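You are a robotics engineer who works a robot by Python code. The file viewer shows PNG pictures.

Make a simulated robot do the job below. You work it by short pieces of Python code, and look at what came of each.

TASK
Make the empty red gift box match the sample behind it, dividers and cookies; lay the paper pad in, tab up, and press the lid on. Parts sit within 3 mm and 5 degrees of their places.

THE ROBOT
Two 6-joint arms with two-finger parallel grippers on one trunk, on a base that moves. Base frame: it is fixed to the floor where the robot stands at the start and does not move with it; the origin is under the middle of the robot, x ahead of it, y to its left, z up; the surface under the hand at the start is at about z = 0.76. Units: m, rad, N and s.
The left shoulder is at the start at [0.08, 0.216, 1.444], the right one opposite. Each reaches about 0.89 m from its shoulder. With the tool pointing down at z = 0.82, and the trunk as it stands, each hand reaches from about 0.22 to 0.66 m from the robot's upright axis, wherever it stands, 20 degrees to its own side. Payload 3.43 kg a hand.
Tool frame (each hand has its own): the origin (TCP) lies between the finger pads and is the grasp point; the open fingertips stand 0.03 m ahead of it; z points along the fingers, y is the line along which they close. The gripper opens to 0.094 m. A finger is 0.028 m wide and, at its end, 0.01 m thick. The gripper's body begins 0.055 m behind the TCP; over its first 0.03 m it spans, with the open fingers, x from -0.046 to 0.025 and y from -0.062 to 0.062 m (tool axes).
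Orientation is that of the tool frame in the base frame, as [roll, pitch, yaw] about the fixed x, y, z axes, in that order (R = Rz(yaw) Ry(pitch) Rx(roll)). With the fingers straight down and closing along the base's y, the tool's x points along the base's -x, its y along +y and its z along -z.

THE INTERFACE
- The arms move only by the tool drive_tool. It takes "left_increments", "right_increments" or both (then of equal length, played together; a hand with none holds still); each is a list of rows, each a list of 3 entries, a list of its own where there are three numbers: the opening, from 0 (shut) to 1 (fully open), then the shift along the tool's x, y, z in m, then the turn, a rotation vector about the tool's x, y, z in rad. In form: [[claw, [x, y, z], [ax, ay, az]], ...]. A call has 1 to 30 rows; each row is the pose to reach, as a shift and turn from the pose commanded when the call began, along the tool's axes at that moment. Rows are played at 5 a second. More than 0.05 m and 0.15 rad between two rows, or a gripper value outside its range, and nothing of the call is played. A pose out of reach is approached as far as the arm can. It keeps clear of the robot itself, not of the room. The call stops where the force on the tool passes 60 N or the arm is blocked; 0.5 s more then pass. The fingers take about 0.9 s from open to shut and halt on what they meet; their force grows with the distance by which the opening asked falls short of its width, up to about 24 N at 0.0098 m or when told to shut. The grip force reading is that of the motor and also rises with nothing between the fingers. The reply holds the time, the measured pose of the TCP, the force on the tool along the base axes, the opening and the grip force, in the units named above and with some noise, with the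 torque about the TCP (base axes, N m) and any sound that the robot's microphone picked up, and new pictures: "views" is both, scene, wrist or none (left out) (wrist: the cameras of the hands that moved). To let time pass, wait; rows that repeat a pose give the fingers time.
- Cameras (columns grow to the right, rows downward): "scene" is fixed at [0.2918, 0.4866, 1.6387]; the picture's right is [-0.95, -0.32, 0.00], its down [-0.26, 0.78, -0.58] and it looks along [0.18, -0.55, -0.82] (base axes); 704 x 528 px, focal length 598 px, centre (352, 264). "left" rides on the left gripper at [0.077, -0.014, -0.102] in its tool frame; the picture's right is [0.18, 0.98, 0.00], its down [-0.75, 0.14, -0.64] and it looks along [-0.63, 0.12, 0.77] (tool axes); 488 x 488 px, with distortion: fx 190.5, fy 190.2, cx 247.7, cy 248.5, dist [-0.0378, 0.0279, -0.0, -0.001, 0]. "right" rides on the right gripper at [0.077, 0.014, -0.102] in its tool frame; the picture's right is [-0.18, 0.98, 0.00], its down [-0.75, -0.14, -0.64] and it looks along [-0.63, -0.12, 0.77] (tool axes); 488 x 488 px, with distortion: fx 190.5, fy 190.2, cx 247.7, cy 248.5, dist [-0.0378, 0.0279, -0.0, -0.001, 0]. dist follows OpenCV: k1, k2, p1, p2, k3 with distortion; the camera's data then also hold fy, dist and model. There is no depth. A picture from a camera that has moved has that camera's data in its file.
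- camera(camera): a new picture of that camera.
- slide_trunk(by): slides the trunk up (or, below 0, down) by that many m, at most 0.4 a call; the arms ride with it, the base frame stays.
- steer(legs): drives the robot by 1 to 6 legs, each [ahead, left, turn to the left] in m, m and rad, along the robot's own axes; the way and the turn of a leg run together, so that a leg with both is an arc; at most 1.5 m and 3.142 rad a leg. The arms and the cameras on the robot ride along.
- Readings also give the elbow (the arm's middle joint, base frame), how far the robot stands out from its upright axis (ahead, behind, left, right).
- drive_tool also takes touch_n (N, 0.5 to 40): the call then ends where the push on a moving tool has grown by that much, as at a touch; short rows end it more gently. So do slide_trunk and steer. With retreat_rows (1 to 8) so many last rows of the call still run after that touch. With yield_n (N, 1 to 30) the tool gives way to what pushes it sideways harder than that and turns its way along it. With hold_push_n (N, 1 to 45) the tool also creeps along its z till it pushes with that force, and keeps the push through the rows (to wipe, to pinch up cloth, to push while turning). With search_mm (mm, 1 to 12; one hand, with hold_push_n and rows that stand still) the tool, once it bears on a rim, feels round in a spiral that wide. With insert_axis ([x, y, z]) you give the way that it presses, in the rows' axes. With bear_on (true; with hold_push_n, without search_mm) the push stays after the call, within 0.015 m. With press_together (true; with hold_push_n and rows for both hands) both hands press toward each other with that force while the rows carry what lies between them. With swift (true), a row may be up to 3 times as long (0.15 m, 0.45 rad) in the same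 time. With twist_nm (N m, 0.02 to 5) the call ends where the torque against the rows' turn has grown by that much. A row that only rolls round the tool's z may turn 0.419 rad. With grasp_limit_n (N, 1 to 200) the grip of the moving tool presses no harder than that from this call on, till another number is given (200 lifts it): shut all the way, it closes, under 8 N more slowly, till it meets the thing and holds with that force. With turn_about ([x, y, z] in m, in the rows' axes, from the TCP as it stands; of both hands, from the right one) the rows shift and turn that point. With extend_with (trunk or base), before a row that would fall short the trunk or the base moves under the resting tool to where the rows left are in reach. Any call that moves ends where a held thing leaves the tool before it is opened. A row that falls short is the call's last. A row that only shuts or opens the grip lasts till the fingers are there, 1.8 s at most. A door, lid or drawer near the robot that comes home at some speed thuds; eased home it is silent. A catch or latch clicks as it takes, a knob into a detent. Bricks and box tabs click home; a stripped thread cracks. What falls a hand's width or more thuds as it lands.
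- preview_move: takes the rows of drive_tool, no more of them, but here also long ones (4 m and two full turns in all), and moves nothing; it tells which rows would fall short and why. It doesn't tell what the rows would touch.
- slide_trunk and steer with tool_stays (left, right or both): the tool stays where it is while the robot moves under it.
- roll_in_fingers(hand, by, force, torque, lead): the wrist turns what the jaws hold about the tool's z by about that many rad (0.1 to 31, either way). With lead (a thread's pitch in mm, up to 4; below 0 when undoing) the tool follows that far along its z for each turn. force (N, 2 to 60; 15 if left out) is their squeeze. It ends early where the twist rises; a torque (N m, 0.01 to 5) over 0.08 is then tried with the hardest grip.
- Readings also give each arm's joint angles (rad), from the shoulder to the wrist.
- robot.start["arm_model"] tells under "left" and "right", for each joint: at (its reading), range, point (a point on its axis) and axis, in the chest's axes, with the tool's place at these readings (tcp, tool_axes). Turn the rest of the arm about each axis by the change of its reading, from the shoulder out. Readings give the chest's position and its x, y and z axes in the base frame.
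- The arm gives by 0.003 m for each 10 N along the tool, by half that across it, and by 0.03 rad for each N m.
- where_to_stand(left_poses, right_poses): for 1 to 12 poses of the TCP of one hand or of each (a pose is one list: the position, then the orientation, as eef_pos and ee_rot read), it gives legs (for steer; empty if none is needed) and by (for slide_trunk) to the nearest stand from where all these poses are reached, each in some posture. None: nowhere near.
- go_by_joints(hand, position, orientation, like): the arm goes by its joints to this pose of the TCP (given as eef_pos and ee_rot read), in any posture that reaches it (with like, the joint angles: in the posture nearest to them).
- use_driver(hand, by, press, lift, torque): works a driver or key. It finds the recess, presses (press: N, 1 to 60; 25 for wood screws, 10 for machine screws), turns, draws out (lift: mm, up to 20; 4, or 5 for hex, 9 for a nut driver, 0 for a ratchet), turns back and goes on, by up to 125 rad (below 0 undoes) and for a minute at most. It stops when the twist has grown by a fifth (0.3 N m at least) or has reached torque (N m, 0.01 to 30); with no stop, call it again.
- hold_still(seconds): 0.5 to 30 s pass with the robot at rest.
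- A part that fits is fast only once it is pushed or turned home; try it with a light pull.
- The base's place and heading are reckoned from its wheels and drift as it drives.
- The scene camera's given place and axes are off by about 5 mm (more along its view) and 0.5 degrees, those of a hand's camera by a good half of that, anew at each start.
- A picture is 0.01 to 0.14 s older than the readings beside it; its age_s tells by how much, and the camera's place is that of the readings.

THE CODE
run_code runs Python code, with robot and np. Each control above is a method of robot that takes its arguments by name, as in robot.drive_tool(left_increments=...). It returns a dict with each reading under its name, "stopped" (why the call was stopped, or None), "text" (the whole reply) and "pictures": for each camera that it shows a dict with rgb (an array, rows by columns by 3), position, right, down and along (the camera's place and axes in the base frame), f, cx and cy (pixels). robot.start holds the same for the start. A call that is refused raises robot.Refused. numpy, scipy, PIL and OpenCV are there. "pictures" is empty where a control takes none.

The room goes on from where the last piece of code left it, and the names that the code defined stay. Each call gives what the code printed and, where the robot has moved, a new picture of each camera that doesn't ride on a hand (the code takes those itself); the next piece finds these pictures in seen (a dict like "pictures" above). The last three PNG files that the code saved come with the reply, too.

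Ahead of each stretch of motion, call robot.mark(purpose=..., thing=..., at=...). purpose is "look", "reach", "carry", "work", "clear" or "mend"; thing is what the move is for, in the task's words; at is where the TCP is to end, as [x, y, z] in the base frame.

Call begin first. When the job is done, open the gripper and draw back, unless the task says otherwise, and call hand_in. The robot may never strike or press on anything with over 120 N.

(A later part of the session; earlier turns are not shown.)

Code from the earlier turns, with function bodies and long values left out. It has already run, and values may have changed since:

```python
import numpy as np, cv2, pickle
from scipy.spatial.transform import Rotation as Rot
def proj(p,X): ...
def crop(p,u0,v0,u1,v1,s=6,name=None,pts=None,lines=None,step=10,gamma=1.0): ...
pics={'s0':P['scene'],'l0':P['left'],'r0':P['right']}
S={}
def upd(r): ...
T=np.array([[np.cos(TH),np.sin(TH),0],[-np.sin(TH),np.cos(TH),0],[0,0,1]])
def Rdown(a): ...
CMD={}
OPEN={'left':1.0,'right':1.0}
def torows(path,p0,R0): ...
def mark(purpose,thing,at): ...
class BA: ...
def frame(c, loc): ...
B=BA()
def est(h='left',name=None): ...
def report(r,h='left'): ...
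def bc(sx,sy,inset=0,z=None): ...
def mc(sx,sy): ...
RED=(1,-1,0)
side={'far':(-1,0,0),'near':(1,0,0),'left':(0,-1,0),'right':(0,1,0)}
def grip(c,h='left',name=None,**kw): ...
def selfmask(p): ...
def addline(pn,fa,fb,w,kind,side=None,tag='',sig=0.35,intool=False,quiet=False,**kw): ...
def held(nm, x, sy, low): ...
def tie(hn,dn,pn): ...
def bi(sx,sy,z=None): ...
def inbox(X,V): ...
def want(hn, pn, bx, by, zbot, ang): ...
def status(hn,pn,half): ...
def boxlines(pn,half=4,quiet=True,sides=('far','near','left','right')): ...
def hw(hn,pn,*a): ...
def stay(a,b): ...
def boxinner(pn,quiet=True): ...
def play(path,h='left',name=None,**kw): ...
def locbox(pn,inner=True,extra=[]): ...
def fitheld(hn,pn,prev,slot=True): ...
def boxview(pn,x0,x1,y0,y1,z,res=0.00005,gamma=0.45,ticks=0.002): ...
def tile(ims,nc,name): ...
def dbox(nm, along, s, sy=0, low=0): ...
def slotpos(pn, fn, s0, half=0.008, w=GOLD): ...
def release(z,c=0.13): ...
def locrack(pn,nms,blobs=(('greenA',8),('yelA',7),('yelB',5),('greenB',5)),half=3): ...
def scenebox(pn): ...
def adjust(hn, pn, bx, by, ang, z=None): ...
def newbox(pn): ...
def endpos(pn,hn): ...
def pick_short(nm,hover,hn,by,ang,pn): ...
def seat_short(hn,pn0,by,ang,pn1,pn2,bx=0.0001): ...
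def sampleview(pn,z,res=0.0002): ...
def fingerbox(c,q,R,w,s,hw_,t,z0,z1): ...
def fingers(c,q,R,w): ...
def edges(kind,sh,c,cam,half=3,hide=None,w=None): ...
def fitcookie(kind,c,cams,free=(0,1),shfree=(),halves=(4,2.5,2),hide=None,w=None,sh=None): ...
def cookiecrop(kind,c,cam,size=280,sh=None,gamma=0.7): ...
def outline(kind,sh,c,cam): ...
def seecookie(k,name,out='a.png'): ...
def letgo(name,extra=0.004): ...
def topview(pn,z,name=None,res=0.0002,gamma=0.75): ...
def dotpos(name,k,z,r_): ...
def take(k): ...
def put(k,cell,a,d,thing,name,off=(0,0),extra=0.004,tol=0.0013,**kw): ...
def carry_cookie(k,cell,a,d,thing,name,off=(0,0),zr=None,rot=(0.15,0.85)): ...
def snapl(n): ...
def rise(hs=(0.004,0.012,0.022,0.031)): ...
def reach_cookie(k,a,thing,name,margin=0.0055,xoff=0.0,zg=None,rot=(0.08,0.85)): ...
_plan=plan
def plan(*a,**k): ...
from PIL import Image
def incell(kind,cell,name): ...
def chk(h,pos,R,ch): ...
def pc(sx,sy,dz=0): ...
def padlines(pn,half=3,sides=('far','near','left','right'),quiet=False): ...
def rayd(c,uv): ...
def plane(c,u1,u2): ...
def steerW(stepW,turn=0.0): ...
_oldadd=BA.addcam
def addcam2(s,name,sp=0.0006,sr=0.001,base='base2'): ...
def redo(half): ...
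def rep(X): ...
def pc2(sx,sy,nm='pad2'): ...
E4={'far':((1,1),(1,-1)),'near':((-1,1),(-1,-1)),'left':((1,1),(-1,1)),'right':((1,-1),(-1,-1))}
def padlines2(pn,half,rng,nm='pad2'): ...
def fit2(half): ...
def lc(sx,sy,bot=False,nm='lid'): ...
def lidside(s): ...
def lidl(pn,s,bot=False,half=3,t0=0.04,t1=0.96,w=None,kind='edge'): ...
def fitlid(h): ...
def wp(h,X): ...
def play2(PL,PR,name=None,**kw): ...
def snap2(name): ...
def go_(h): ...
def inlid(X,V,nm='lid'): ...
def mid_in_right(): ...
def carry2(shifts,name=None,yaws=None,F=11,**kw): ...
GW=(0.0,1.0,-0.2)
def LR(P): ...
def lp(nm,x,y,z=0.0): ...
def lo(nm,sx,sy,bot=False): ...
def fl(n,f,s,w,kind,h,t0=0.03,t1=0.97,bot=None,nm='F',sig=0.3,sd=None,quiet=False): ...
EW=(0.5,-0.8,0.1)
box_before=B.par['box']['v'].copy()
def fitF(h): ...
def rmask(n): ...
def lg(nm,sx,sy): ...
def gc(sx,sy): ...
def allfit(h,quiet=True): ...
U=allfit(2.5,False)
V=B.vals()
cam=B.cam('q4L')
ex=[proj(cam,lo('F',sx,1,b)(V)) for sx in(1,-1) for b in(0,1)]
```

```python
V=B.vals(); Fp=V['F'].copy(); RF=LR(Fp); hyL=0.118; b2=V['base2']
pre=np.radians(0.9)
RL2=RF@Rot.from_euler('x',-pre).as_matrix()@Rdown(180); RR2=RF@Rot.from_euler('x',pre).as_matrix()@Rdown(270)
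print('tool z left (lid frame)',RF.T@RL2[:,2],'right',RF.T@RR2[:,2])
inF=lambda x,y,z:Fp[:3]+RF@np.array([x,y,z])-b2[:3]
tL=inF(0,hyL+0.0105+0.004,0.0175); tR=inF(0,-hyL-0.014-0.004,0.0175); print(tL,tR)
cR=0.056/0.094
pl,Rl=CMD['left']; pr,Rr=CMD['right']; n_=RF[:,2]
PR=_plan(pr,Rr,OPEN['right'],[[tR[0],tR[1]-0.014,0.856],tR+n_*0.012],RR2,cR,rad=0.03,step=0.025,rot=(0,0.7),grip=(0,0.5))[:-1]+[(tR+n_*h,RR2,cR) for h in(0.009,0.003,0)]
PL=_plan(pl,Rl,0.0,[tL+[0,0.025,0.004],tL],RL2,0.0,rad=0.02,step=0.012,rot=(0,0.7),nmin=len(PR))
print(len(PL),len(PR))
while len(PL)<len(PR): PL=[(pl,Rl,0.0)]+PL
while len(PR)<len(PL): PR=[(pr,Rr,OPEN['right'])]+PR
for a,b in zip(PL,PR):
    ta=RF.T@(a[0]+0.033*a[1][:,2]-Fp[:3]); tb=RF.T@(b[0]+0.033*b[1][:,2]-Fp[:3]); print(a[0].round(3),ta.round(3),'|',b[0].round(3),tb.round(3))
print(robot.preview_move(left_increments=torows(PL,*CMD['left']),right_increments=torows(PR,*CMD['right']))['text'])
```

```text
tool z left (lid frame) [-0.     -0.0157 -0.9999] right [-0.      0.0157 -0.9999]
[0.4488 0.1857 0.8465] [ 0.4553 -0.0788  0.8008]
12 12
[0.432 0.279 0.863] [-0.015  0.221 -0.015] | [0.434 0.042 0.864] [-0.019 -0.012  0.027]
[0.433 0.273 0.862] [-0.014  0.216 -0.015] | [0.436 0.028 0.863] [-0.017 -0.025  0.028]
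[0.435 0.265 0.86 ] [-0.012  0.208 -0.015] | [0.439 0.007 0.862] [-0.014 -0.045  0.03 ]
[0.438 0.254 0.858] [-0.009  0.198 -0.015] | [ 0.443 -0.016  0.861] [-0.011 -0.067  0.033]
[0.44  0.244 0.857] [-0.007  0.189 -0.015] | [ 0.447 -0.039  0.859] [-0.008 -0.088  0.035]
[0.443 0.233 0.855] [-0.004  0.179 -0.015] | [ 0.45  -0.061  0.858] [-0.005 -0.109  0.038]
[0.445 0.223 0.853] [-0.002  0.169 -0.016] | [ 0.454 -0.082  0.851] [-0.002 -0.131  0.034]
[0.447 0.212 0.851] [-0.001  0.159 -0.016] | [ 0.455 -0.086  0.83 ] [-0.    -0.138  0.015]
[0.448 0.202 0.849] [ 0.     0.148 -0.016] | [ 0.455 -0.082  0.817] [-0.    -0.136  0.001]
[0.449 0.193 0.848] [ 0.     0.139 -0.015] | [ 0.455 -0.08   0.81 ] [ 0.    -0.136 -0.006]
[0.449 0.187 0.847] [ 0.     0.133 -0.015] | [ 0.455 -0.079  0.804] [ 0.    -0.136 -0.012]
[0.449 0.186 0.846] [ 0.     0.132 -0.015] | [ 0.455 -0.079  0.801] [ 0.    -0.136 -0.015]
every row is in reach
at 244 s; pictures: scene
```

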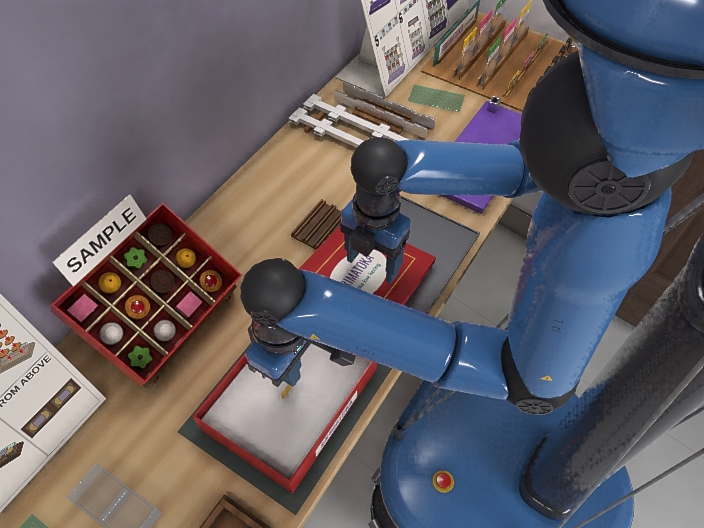

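```python
mark('mend','lid',tL)
r=play2(PL,PR,'q5')
for n in('q5L','q5R','q5S'): B.addcam(n)
rmask('q5R')
def seeF(name,nm='F',h=4,free=(),quiet=True,gold=True):
    q=dict(nm=nm,quiet=quiet); L,R_,S_=name+'L',name+'R',name+'S'; U={}
    U[L]=[fl(L,lg,'left',GW,'ridge',h,**q),fl(L,lg,'near',GW,'ridge',h+2,0.01,0.5,**q),fl(L,lg,'far',GW,'ridge',h,**q),fl(L,lo,'near',RED,'edge',h+2,0.01,0.3,**q)]
    U[R_]=[fl(R_,lg,'right',GW,'ridge',h,**q)]
    return U
B.obs=[]; U=seeF('q5',quiet=False)
U['q5R'].append(fl('q5R',lo,'right',RED,'edge',3,bot=True))
B.solve(['d_q5L','d_q5R']); V=B.vals()
for n in('q5L','q5R'):
    q,R=B.tool(n); print(n,'tip in lid',(RF.T@(q+0.033*R[:,2]-Fp[:3])*1000).round(1),(V['d_'+n]*1000).round(1))
ex=lambda n:[proj(B.cam(n),lo('F',sx,sy,b)(V)) for sx in(1,-1) for sy in(1,-1) for b in(0,1)]
a=crop(pics['q5L'],60,30,330,300,3,None,pts=list(np.vstack(U['q5L']))+ex('q5L'),gamma=0.7); b=crop(pics['q5R'],120,30,390,300,3,None,pts=list(np.vstack(U['q5R']))+ex('q5R'),gamma=0.7)
Image.fromarray(np.hstack([np.array(a),np.array(b)])).save('b.png')
```

```text
t=246.6 stop=None pos=[0.4502 0.1839 0.847 ] J=[0.4498 0.1851 0.847 ] yaw=181.25 tilt=[-0.1   8.79] | cmd=[0.4488 0.1857 0.8465] 181.43 [-0.4   8.86]
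    F=[-0.2  0.3 -0.1] M=[-0.04  0.02  0.04] open=0.0 gf=0.0
t=246.6 stop=None pos=[ 0.4544 -0.0789  0.8007] J=[ 0.4557 -0.079   0.8014] yaw=271.47 tilt=[-0.38 10.64] | cmd=[ 0.4553 -0.0788  0.8008] 271.40 [-0.45 10.63]
    F=[-0.   0.2  0. ] M=[ 0.03 -0.01  0.  ] open=0.0556 gf=0.1
q5L lgleft 29 1.07 0.24
q5L lgnear 26 -1.89 0.22
q5L lgfar 16 -0.22 0.05
q5L lonear 27 -4.01 0.38
q5R lgright 16 -1.08 0.08
q5R lorightb 10 -1.67 0.23
q5L tip in lid [  0.1 130.7 -14.2] [-1.  -0.7  0.6 -0.   0.5  0.2]
q5R tip in lid [  -0.3 -134.7  -15.2] [-0.   1.2  0.6  0.1 -0.   0. ]
at 247 s; pictures: scene, a.png, b.png
```

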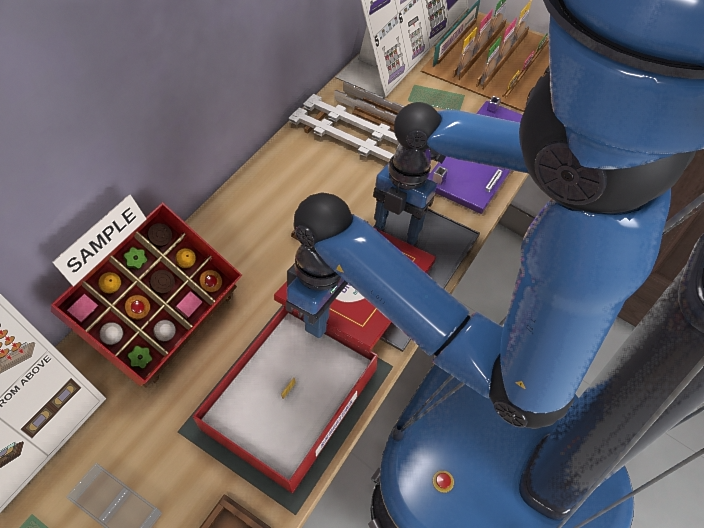

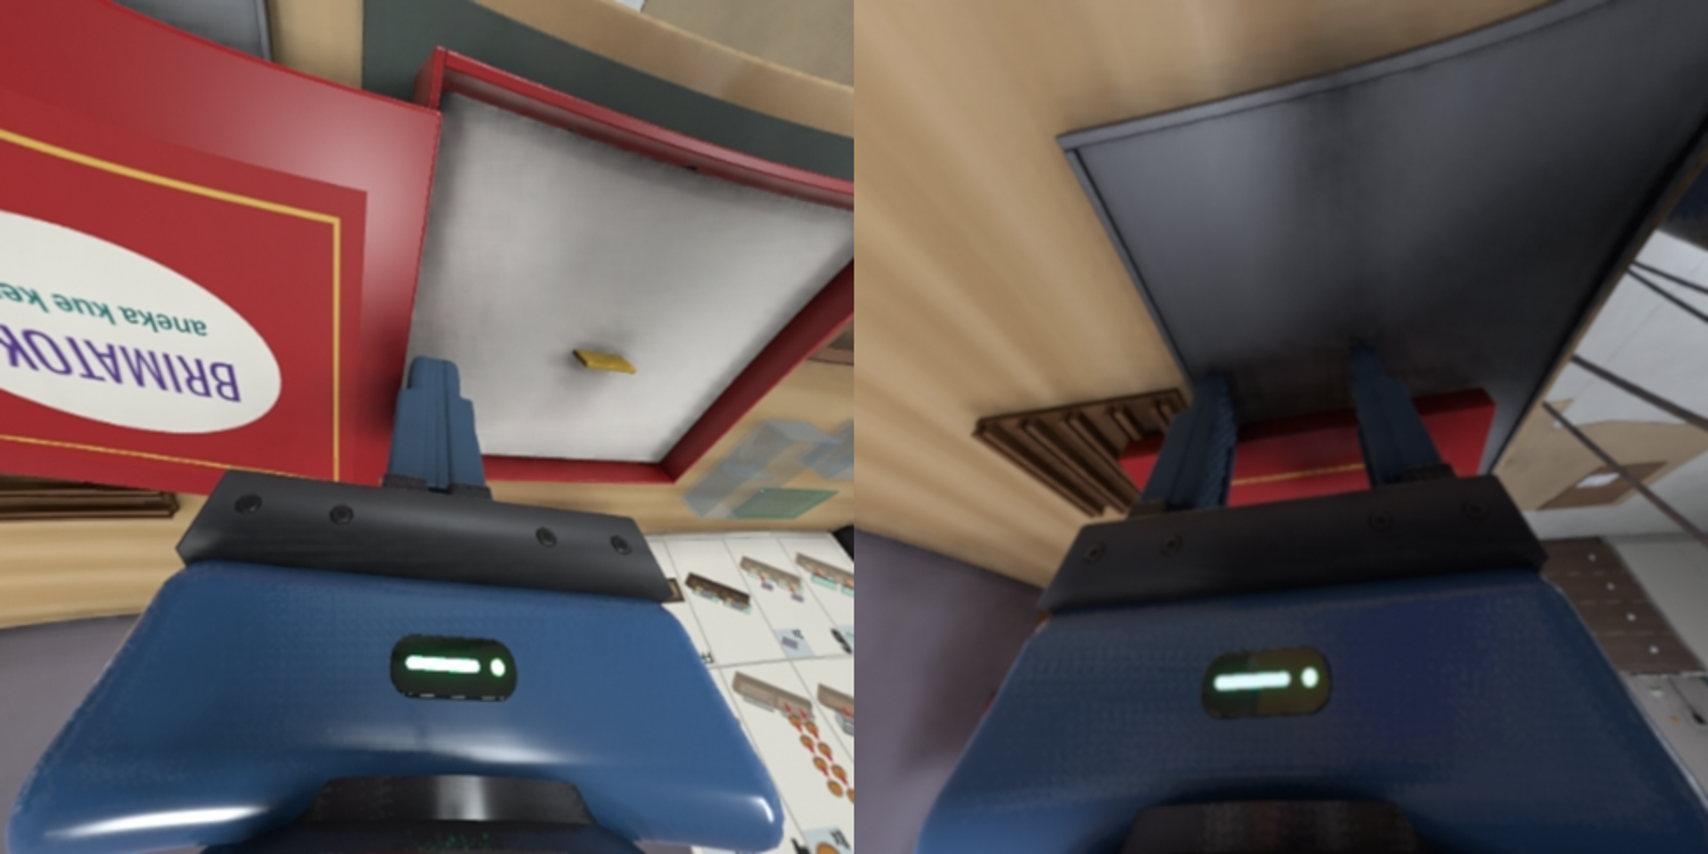

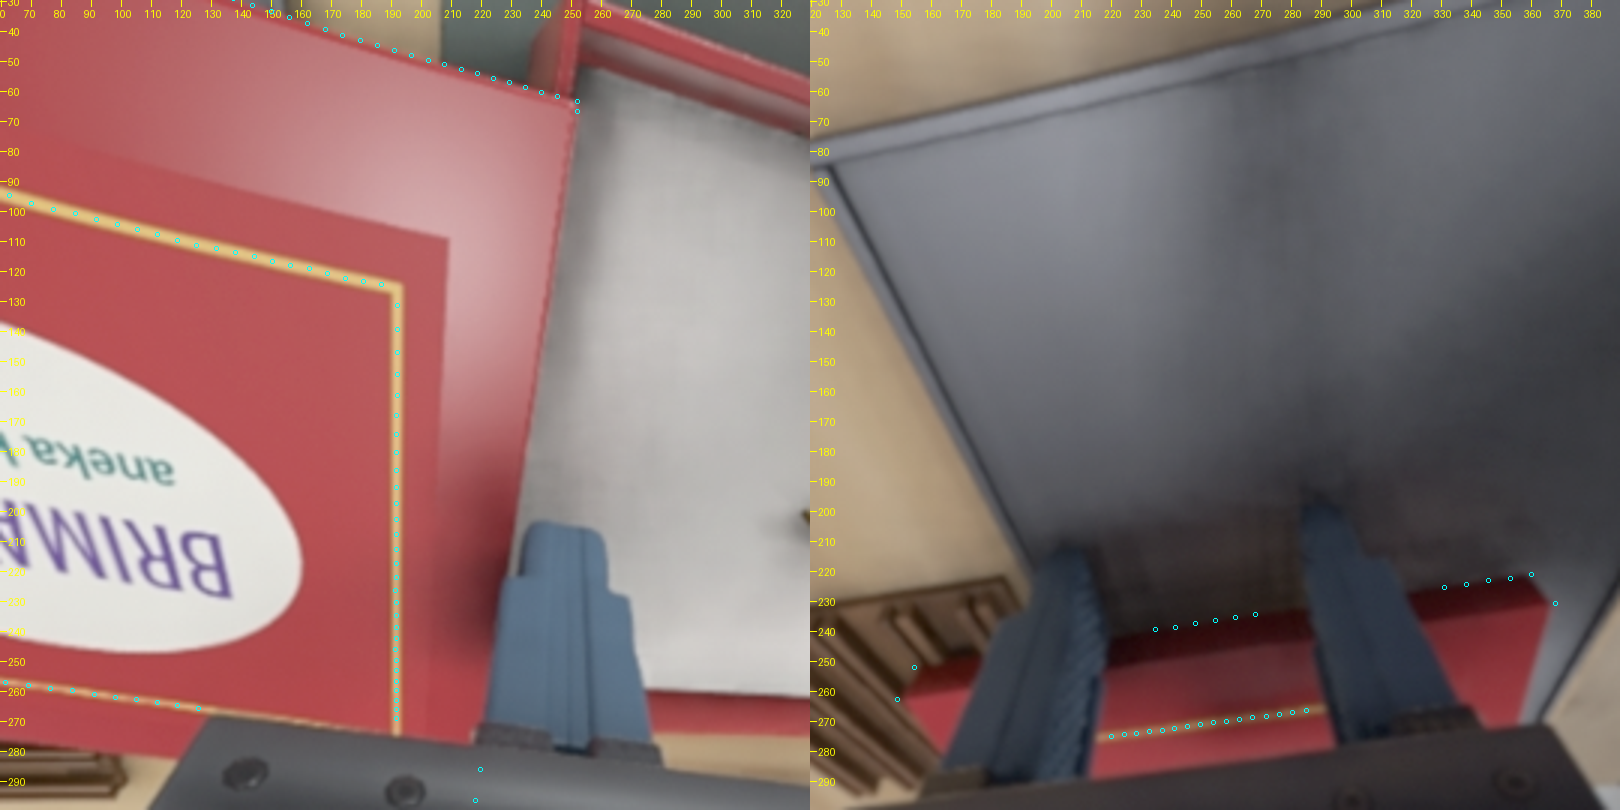

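```python
mark('mend','lid',CMD['left'][0])
r=carry2([[0,0,0]]*3,F=10)
fl_,fr_=T@np.array(S['left_wrist_force']),T@np.array(S['right_wrist_force']); print(fl_,fr_)
assert r['stopped'] is None
def carry3(shifts,rvs,name=None,F=20,**kw):
    rows={}
    for h in('left','right'):
        R=CMD[h][1]
        rows[h+'_increments']=[[float(OPEN[h]),(R.T@np.array(s,float)).tolist(),(R.T@np.array(v,float)).tolist()] for s,v in zip(shifts,rvs)]
    r=upd(robot.drive_tool(**rows,hold_push_n=F,press_together=True,turn_about=mid_in_right(),**kw))
    for h in('left','right'):
        R=CMD[h][1]
        if r['stopped'] is None: R=Rot.from_rotvec(rvs[-1]).as_matrix()@R
        CMD[h]=(est(h)[0],R); report(r,h)
    if name: snap2(name)
    return r
snap2('q6')
```

```text
t=247.5 stop=None pos=[0.4502 0.1804 0.8465] J=[0.451  0.1807 0.8467] yaw=181.25 tilt=[0.01 9.17] | cmd=[0.4506 0.1805 0.8466] 181.43 [-0.4   8.86]
    F=[ 1.1 10.6  1.4] M=[ 0.25 -0.06  0.02] open=0.0 gf=0.1
t=247.5 stop=None pos=[ 0.4551 -0.076   0.8003] J=[ 0.4553 -0.0747  0.8009] yaw=271.55 tilt=[-0.5 10.1] | cmd=[ 0.4552 -0.0753  0.8006] 271.40 [-0.45 10.63]
    F=[  0.3 -11.4  -0.5] M=[-0.21  0.03  0.01] open=0.0557 gf=0.0
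[ 1.0738 10.5739  1.4   ] [  0.2596 -11.3751  -0.5   ]
at 247 s; pictures: scene, a.png
```

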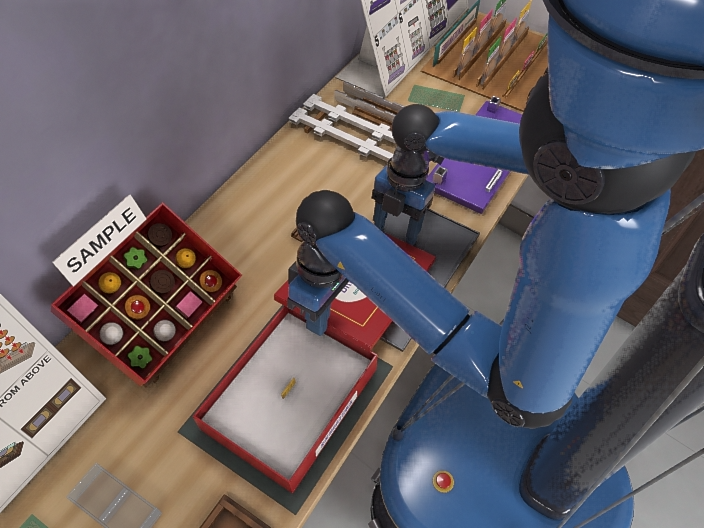

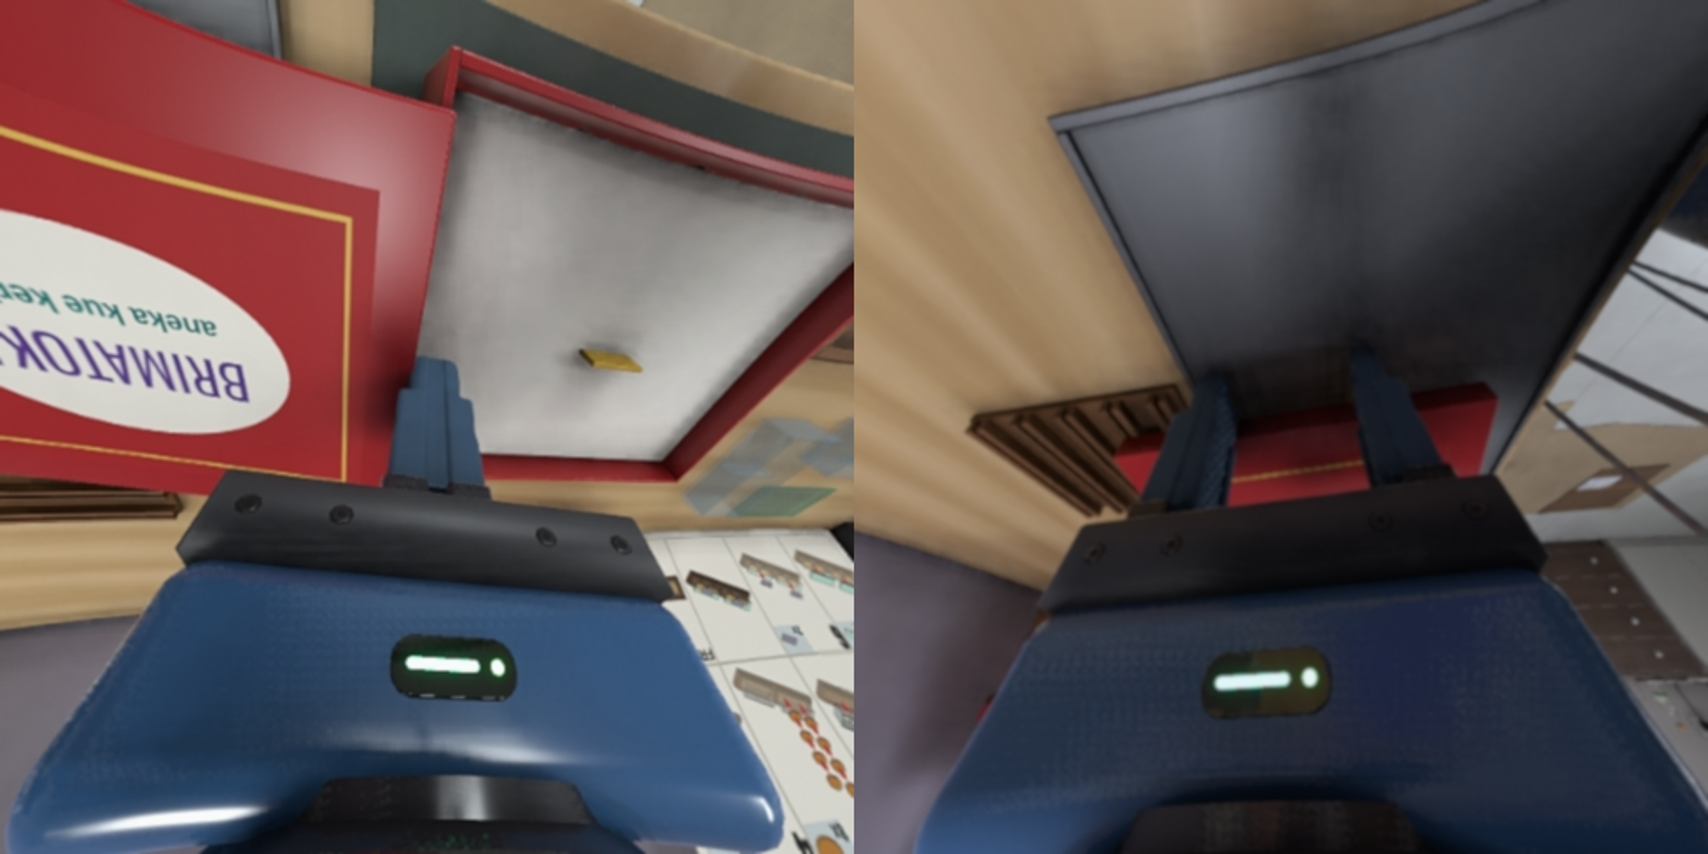

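```python
ss=lambda t:(lambda u:u*u*(3-2*u))(np.clip(t,0,1))
rv=Rot.from_matrix(RF.T).as_rotvec()
ts=np.linspace(0,1,15)
sh=[[0,0,0]]+[[-0.0196*ss((t-0.25)/0.75),0.003*ss((t-0.25)/0.75),0.0317*ss(t/0.85)] for t in ts]
rvs=[[0,0,0]]+[rv*ss((t-0.05)/0.9) for t in ts]
mark('mend','lid',np.array([0.4333,0.184,0.855]))
r=carry3(sh,rvs,'q7',F=20)
print(r['stopped'],[l for l in r['text'].split('\n') if 'sound' in l or 'heard' in l])
```

```text
t=250.8 stop=None pos=[0.4347 0.1839 0.8561] J=[0.4341 0.1851 0.8563] yaw=180.18 tilt=[0.41 0.27] | cmd=[0.4344 0.1845 0.8562] 180.00 [-0.  -0.9]
    F=[ 1.1 18.8 -0.7] M=[ 0.39 -0.08 -0.01] open=0.0 gf=0.1
t=250.8 stop=None pos=[ 0.4325 -0.0747  0.8546] J=[ 0.4319 -0.0746  0.8548] yaw=269.77 tilt=[-0.13 -0.1 ] | cmd=[ 0.4322 -0.0746  0.8547] 270.00 [-0.   0.9]
    F=[  0.1 -19.3   0.3] M=[-0.35  0.06  0.09] open=0.0557 gf=0.1
None []
at 251 s; pictures: scene, a.png
```

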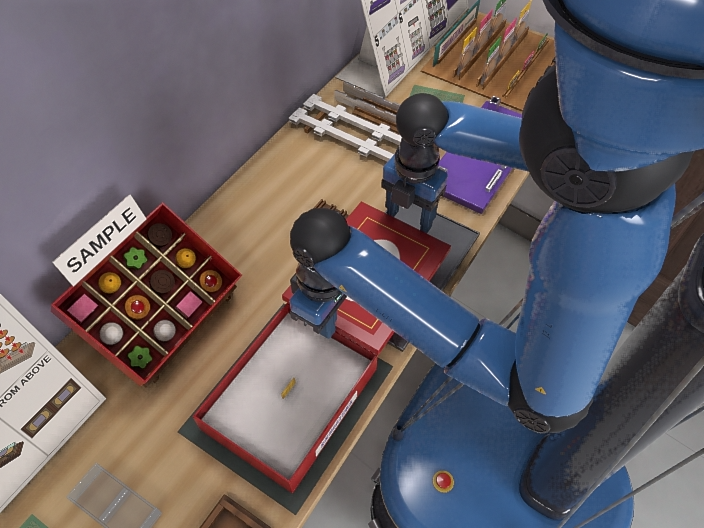

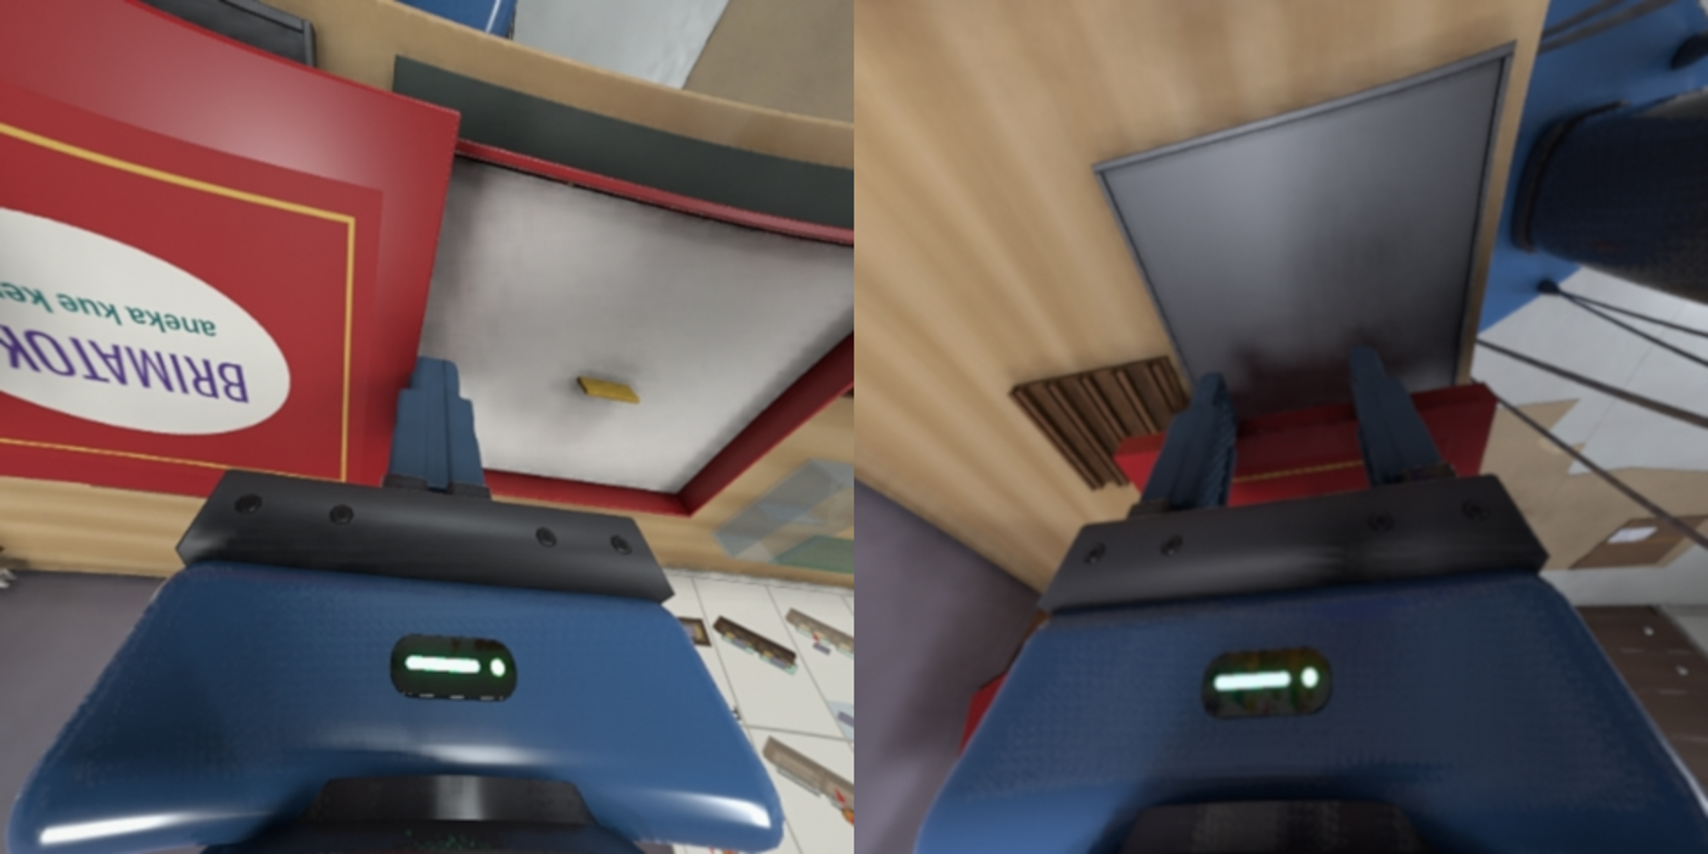

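```python
mark('carry','lid',np.array([0.4333,0.413,0.831]))
pl0,pr0=est('left')[0],est('right')[0]; h0=S['robot x, y, heading'][2]
vb=T.T@np.array([0,0.14,0]); c_,s_=np.cos(h0),np.sin(h0)
leg=[float(c_*vb[0]+s_*vb[1]),float(-s_*vb[0]+c_*vb[1]),0.0]
Rc_a=np.array(S['chest axes']).T
r=upd(robot.steer(legs=[leg])); Rc_b=np.array(S['chest axes']).T
dR=T@Rc_b@Rc_a.T@T.T; print(r['stopped'],S['robot x, y, heading'],Rot.from_matrix(dR).as_rotvec())
for h in('left','right'):
    CMD[h]=(est(h)[0],Rot.from_euler('z',Rot.from_matrix(dR).as_rotvec()[2]).as_matrix()@CMD[h][1]); report(r,h)
snap2('q8')
```

```text
None [0.1199, 0.0839, -0.258] [-0.0017  0.     -0.0044]
t=256.0 stop=None pos=[0.4345 0.324  0.8555] J=[0.4351 0.3238 0.8559] yaw=179.87 tilt=[0.41 0.17] | cmd=[0.4348 0.3239 0.8557] 179.75 [-0.  -0.9]
    F=[ 0.3 20.4 -0.7] M=[ 0.41 -0.07 -0.02] open=0.0 gf=0.2
t=256.0 stop=None pos=[0.4312 0.0637 0.8554] J=[0.4312 0.065  0.8551] yaw=269.58 tilt=[-0.18 -0.23] | cmd=[0.4312 0.0643 0.8552] 269.75 [0.  0.9]
    F=[ -0.6 -18.9  -0.4] M=[-0.38  0.07  0.07] open=0.0557 gf=0.1
at 256 s; pictures: scene, a.png
```

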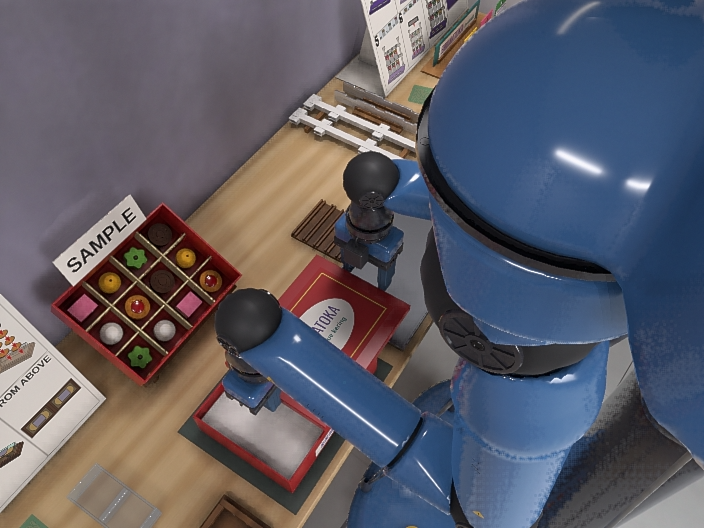

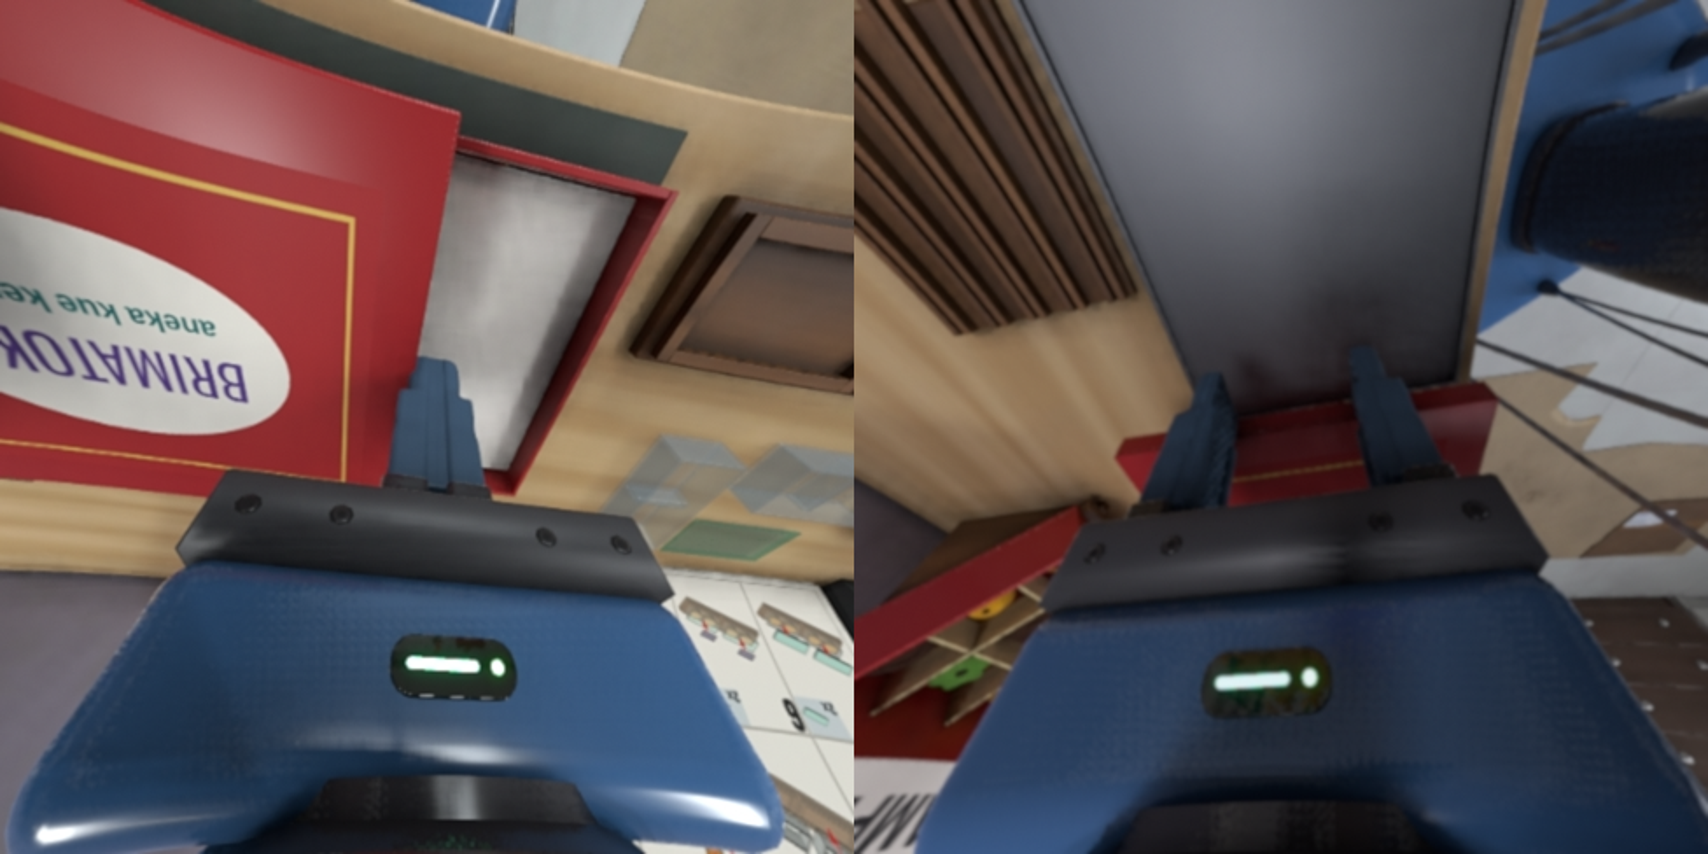

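```python
B.add('base3',B.vals()['base2'],[0.003,0.003,0.0003,0.0002,0.0002,0.004])
def addcam3(s,name,sp=0.0006,sr=0.001,base='base3'):
    if name in s.cams: return
    return _oldadd(s,name,sp,sr,base if pics[name].get('cam')!='scene' else None)
BA.addcam=addcam3
def prep(name,nm):
    for k in'LRS': B.addcam(name+k)
    rmask(name+'R')
    pl,pr=est('left')[0],est('right')[0]; u=(pl-pr)/np.linalg.norm(pl-pr); c=(pl-0.0105*u+pr+0.014*u)/2+B.vals()['base3'][:3]
    B.add(nm,[c[0],c[1],c[2]-0.018,np.arcsin(u[2]),0,-np.arctan2(u[0],u[1])],[0.004,0.004,0.003,0.02,0.02,0.02])
def mat(sx,sy): return lambda V:frame(V['mat'][:3],[sx*V['mat'][3],sy*V['mat'][4],V['zt'][0]+0.0003])
prep('q8','G')
def fitG(h,quiet=True):
    B.obs=[]; q=dict(nm='G',quiet=quiet); U=seeF('q8','G',h,quiet=quiet)
    U['q8R'].append(fl('q8R',lo,'right',RED,'edge',h,0.02,0.2,bot=True,**q))
    U['q8S']=[fl('q8S',lg,'near',GW,'ridge',2,0.5,**q),fl('q8S',lg,'far',GW,'ridge',2,0.62,**q),fl('q8S',lg,'right',GW,'ridge',2,**q),fl('q8S',lo,'far',RED,'edge',2,0.6,**q)]
    boxlines('q8L',half=h,sides=('left',),quiet=quiet)
    U['q8L'].append(addline('q8L',bc(-1,1),bc(-1,-1),RED,'up',side['near'],'rimnear',half=h,n=20,t0=0.01,t1=0.36,quiet=quiet))
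    for sd,zz,a,b in(('far',None,0.03,0.18),('left','zt',0.05,0.95),('near','zt',0.03,0.25)):
        P0,P1=E4[sd]; U['q8S'].append(addline('q8S',bc(*P0,0,zz),bc(*P1,0,zz),RED,'up',side[sd],'rim'+sd,half=2.5,sig=0.25,t0=a,t1=b,quiet=quiet))
    B.solve(['G','base3','d_q8L','d_q8R']); return U
fitG(6); fitG(4); U=fitG(2.5,False); B.show('G','base3','d_q8L','d_q8R','box')
def relG(nm):
    V=B.vals(); P=V[nm]; X=inbox(P[:3],V)
    print('lid in box mm',(X*1000).round(2),'roll/pitch/yaw deg',np.degrees(P[3:]-[0,0,V['box'][2]]).round(2))
    for k in'LR':
        pass
    return X,P[3:]-[0,0,V['box'][2]]
relG('G'); V=B.vals()
for n in('q8L','q8R'):
    q,R=B.tool(n); print(n,'tip in lid',(LR(V['G']).T@(q+0.033*R[:,2]-V['G'][:3])*1000).round(1))
crop(pics['q8L'],0,0,420,300,3,'a.png',pts=list(np.vstack(U['q8L'])),gamma=0.7)
crop(pics['q8S'],170,240,430,520,4,'b.png',pts=list(np.vstack(U['q8S'])),gamma=0.8)
```

```text
q8L lgleft 28 -0.00 0.07
q8L lgnear 27 -0.00 0.31
q8L lgfar 16 -0.04 0.07
q8L lonear 29 -0.01 0.06
q8R lgright 17 -0.01 0.07
q8R lorightb 11 -0.03 0.11
q8S lgnear 30 0.00 0.00
q8S lgfar 30 -0.05 0.05
q8S lgright 30 0.02 0.07
q8S lofar 30 0.09 0.03
q8L rimleft 28 0.01 0.13
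q8L rimnear 20 0.01 0.12
q8S rimfar 20 -0.03 0.04
q8S rimleft 20 0.00 0.05
q8S rimnear 20 -0.08 0.05
G [432.7 197.7 836.6  -3.8  -5.5  -7.1] +- [0.1 0.2 0.3 4.1 2.7 1.1]
base3 [-0.9  0.3 -0.1 -0.   0.   0.7] +- [0.7 0.8 0.3 0.2 0.2 1.3]
d_q8L [-0.  -0.3 -0.4  0.2  0.  -0.1] +- [0.6 0.5 0.4 1.  1.  0.9]
d_q8R [ 0.   0.3  0.2  0.  -0.1  0.1] +- [0.6 0.5 0.5 1.  1.  1. ]
box [433.2 284.6   0.4] +- [0.1 0.2 1.1]
lid in box mm [ -0.49 -86.88 836.56] roll/pitch/yaw deg [-0.22 -0.32 -0.43]
q8L tip in lid [  1.  126.8 -13.8]
q8R tip in lid [  -1.8 -132.3  -15.1]
at 256 s; pictures: a.png, b.png
```

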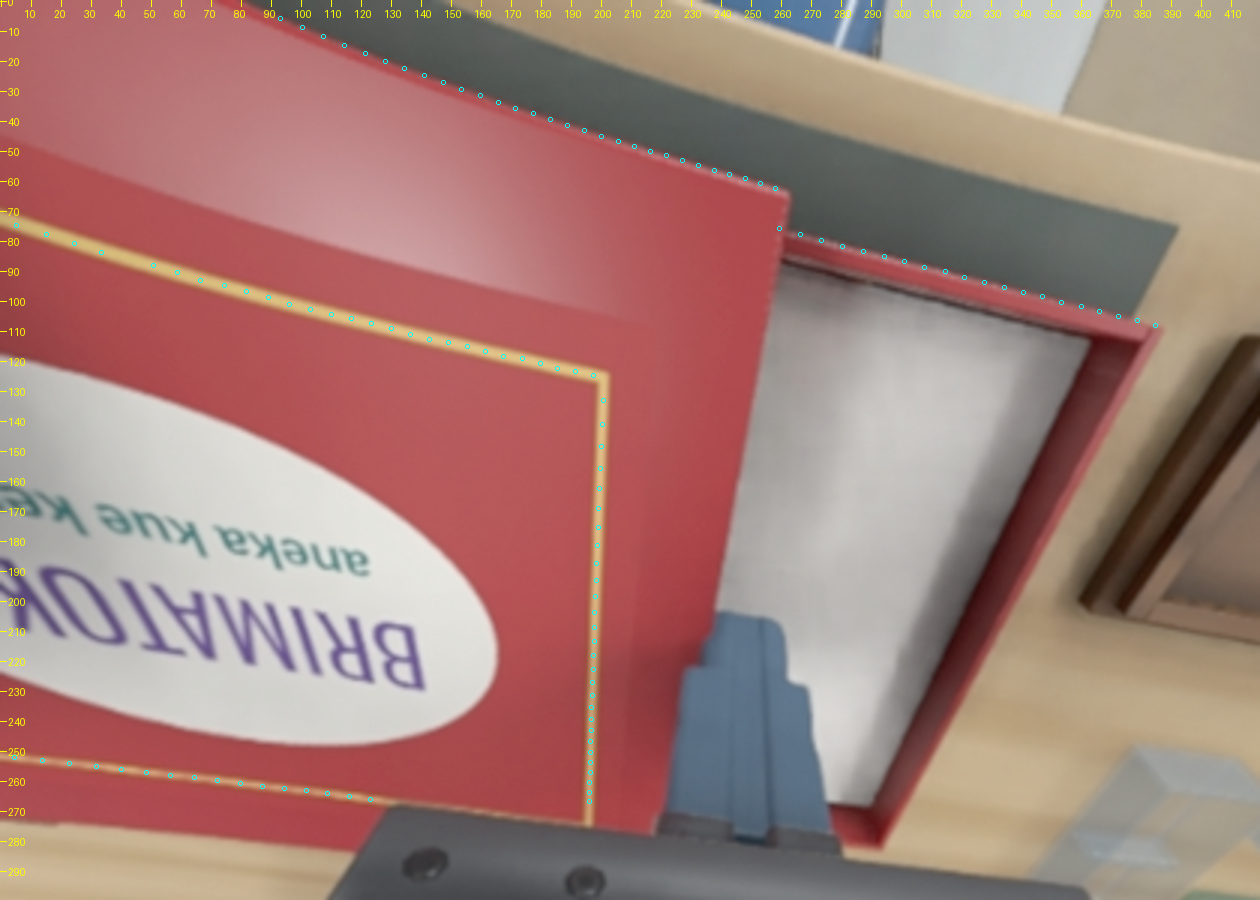

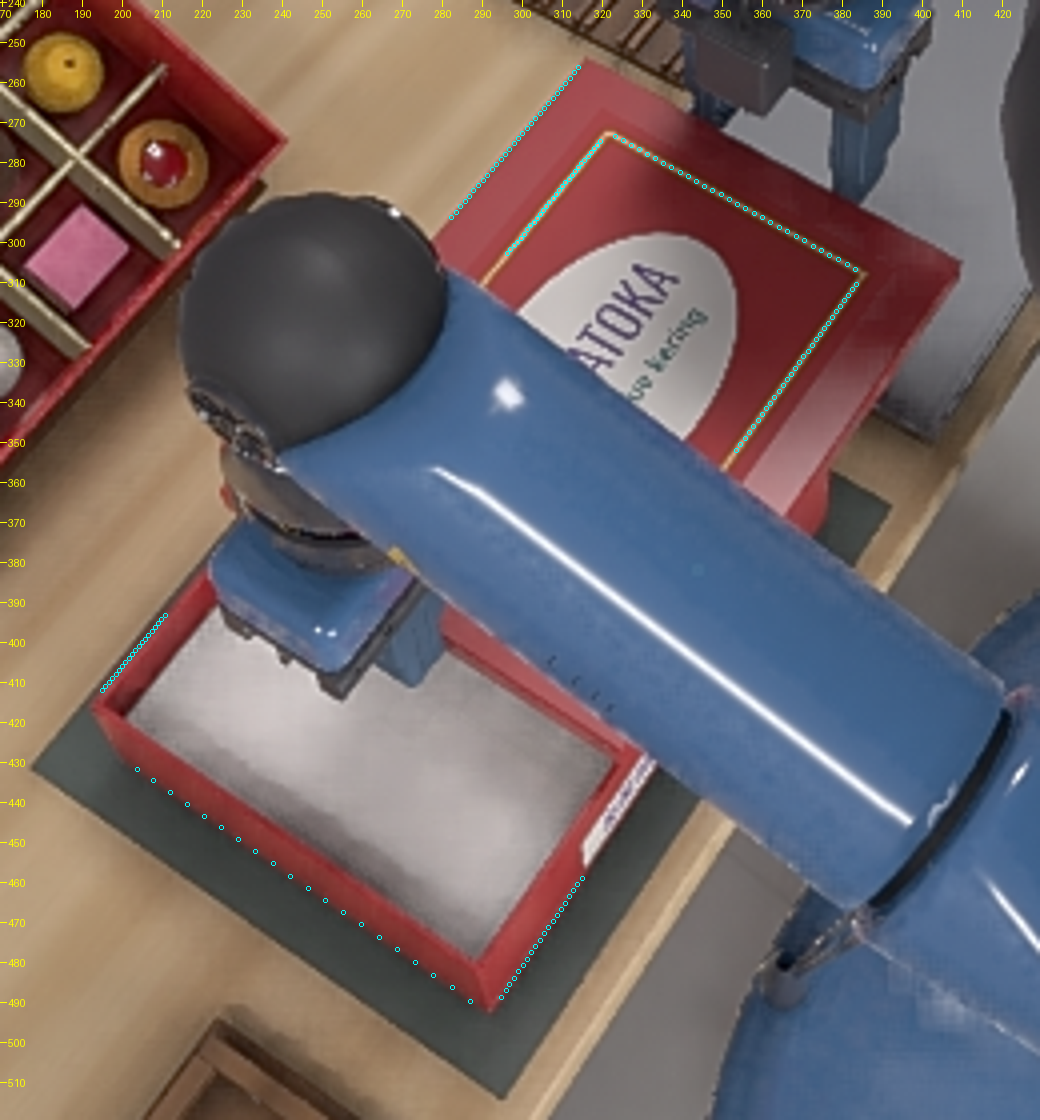

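```python
X,ang=relG('G'); ts=np.linspace(0,1,20)[1:]
sh=[[-X[0]*ss(t),-X[1]*ss(t),-0.007*ss((t-0.55)/0.45)] for t in ts]
rvs=[-ang*np.array([0.8,0.8,1])*ss(t) for t in ts]
rows={h+'_increments':[[float(OPEN[h]),(CMD[h][1].T@np.array(s_)).tolist(),[0,0,0]] for s_ in sh+[np.array(sh[-1])+[0,0,-0.018]]] for h in('left','right')}
txt=robot.preview_move(**rows)['text']; print(txt); assert 'every row is in reach' in txt
mark('carry','lid',np.array([0.4333,0.413,0.831]))
r=carry3(sh,rvs,'q9',F=20)
crop(pics['q9S'],170,270,430,520,4,'b.png',gamma=0.8)
```

```text
lid in box mm [ -0.49 -86.88 836.56] roll/pitch/yaw deg [-0.22 -0.32 -0.43]
every row is in reach
t=260.1 stop=None pos=[0.4355 0.4103 0.8498] J=[0.4336 0.4095 0.85  ] yaw=180.44 tilt=[0.13 0.33] | cmd=[0.4345 0.4099 0.8499] 180.17 [-0.25 -0.73]
    F=[-0.3 21.1 -0.3] M=[ 0.42 -0.06 -0.01] open=0.0 gf=0.0
t=260.1 stop=None pos=[0.4329 0.1511 0.8478] J=[0.4321 0.15   0.8481] yaw=269.85 tilt=[-0.4  -0.18] | cmd=[0.4325 0.1506 0.848 ] 270.17 [-0.26  1.07]
    F=[ -0.2 -20.7   0.1] M=[-0.32  0.06 -0.01] open=0.0557 gf=0.1
at 260 s; pictures: scene, a.png, b.png
```

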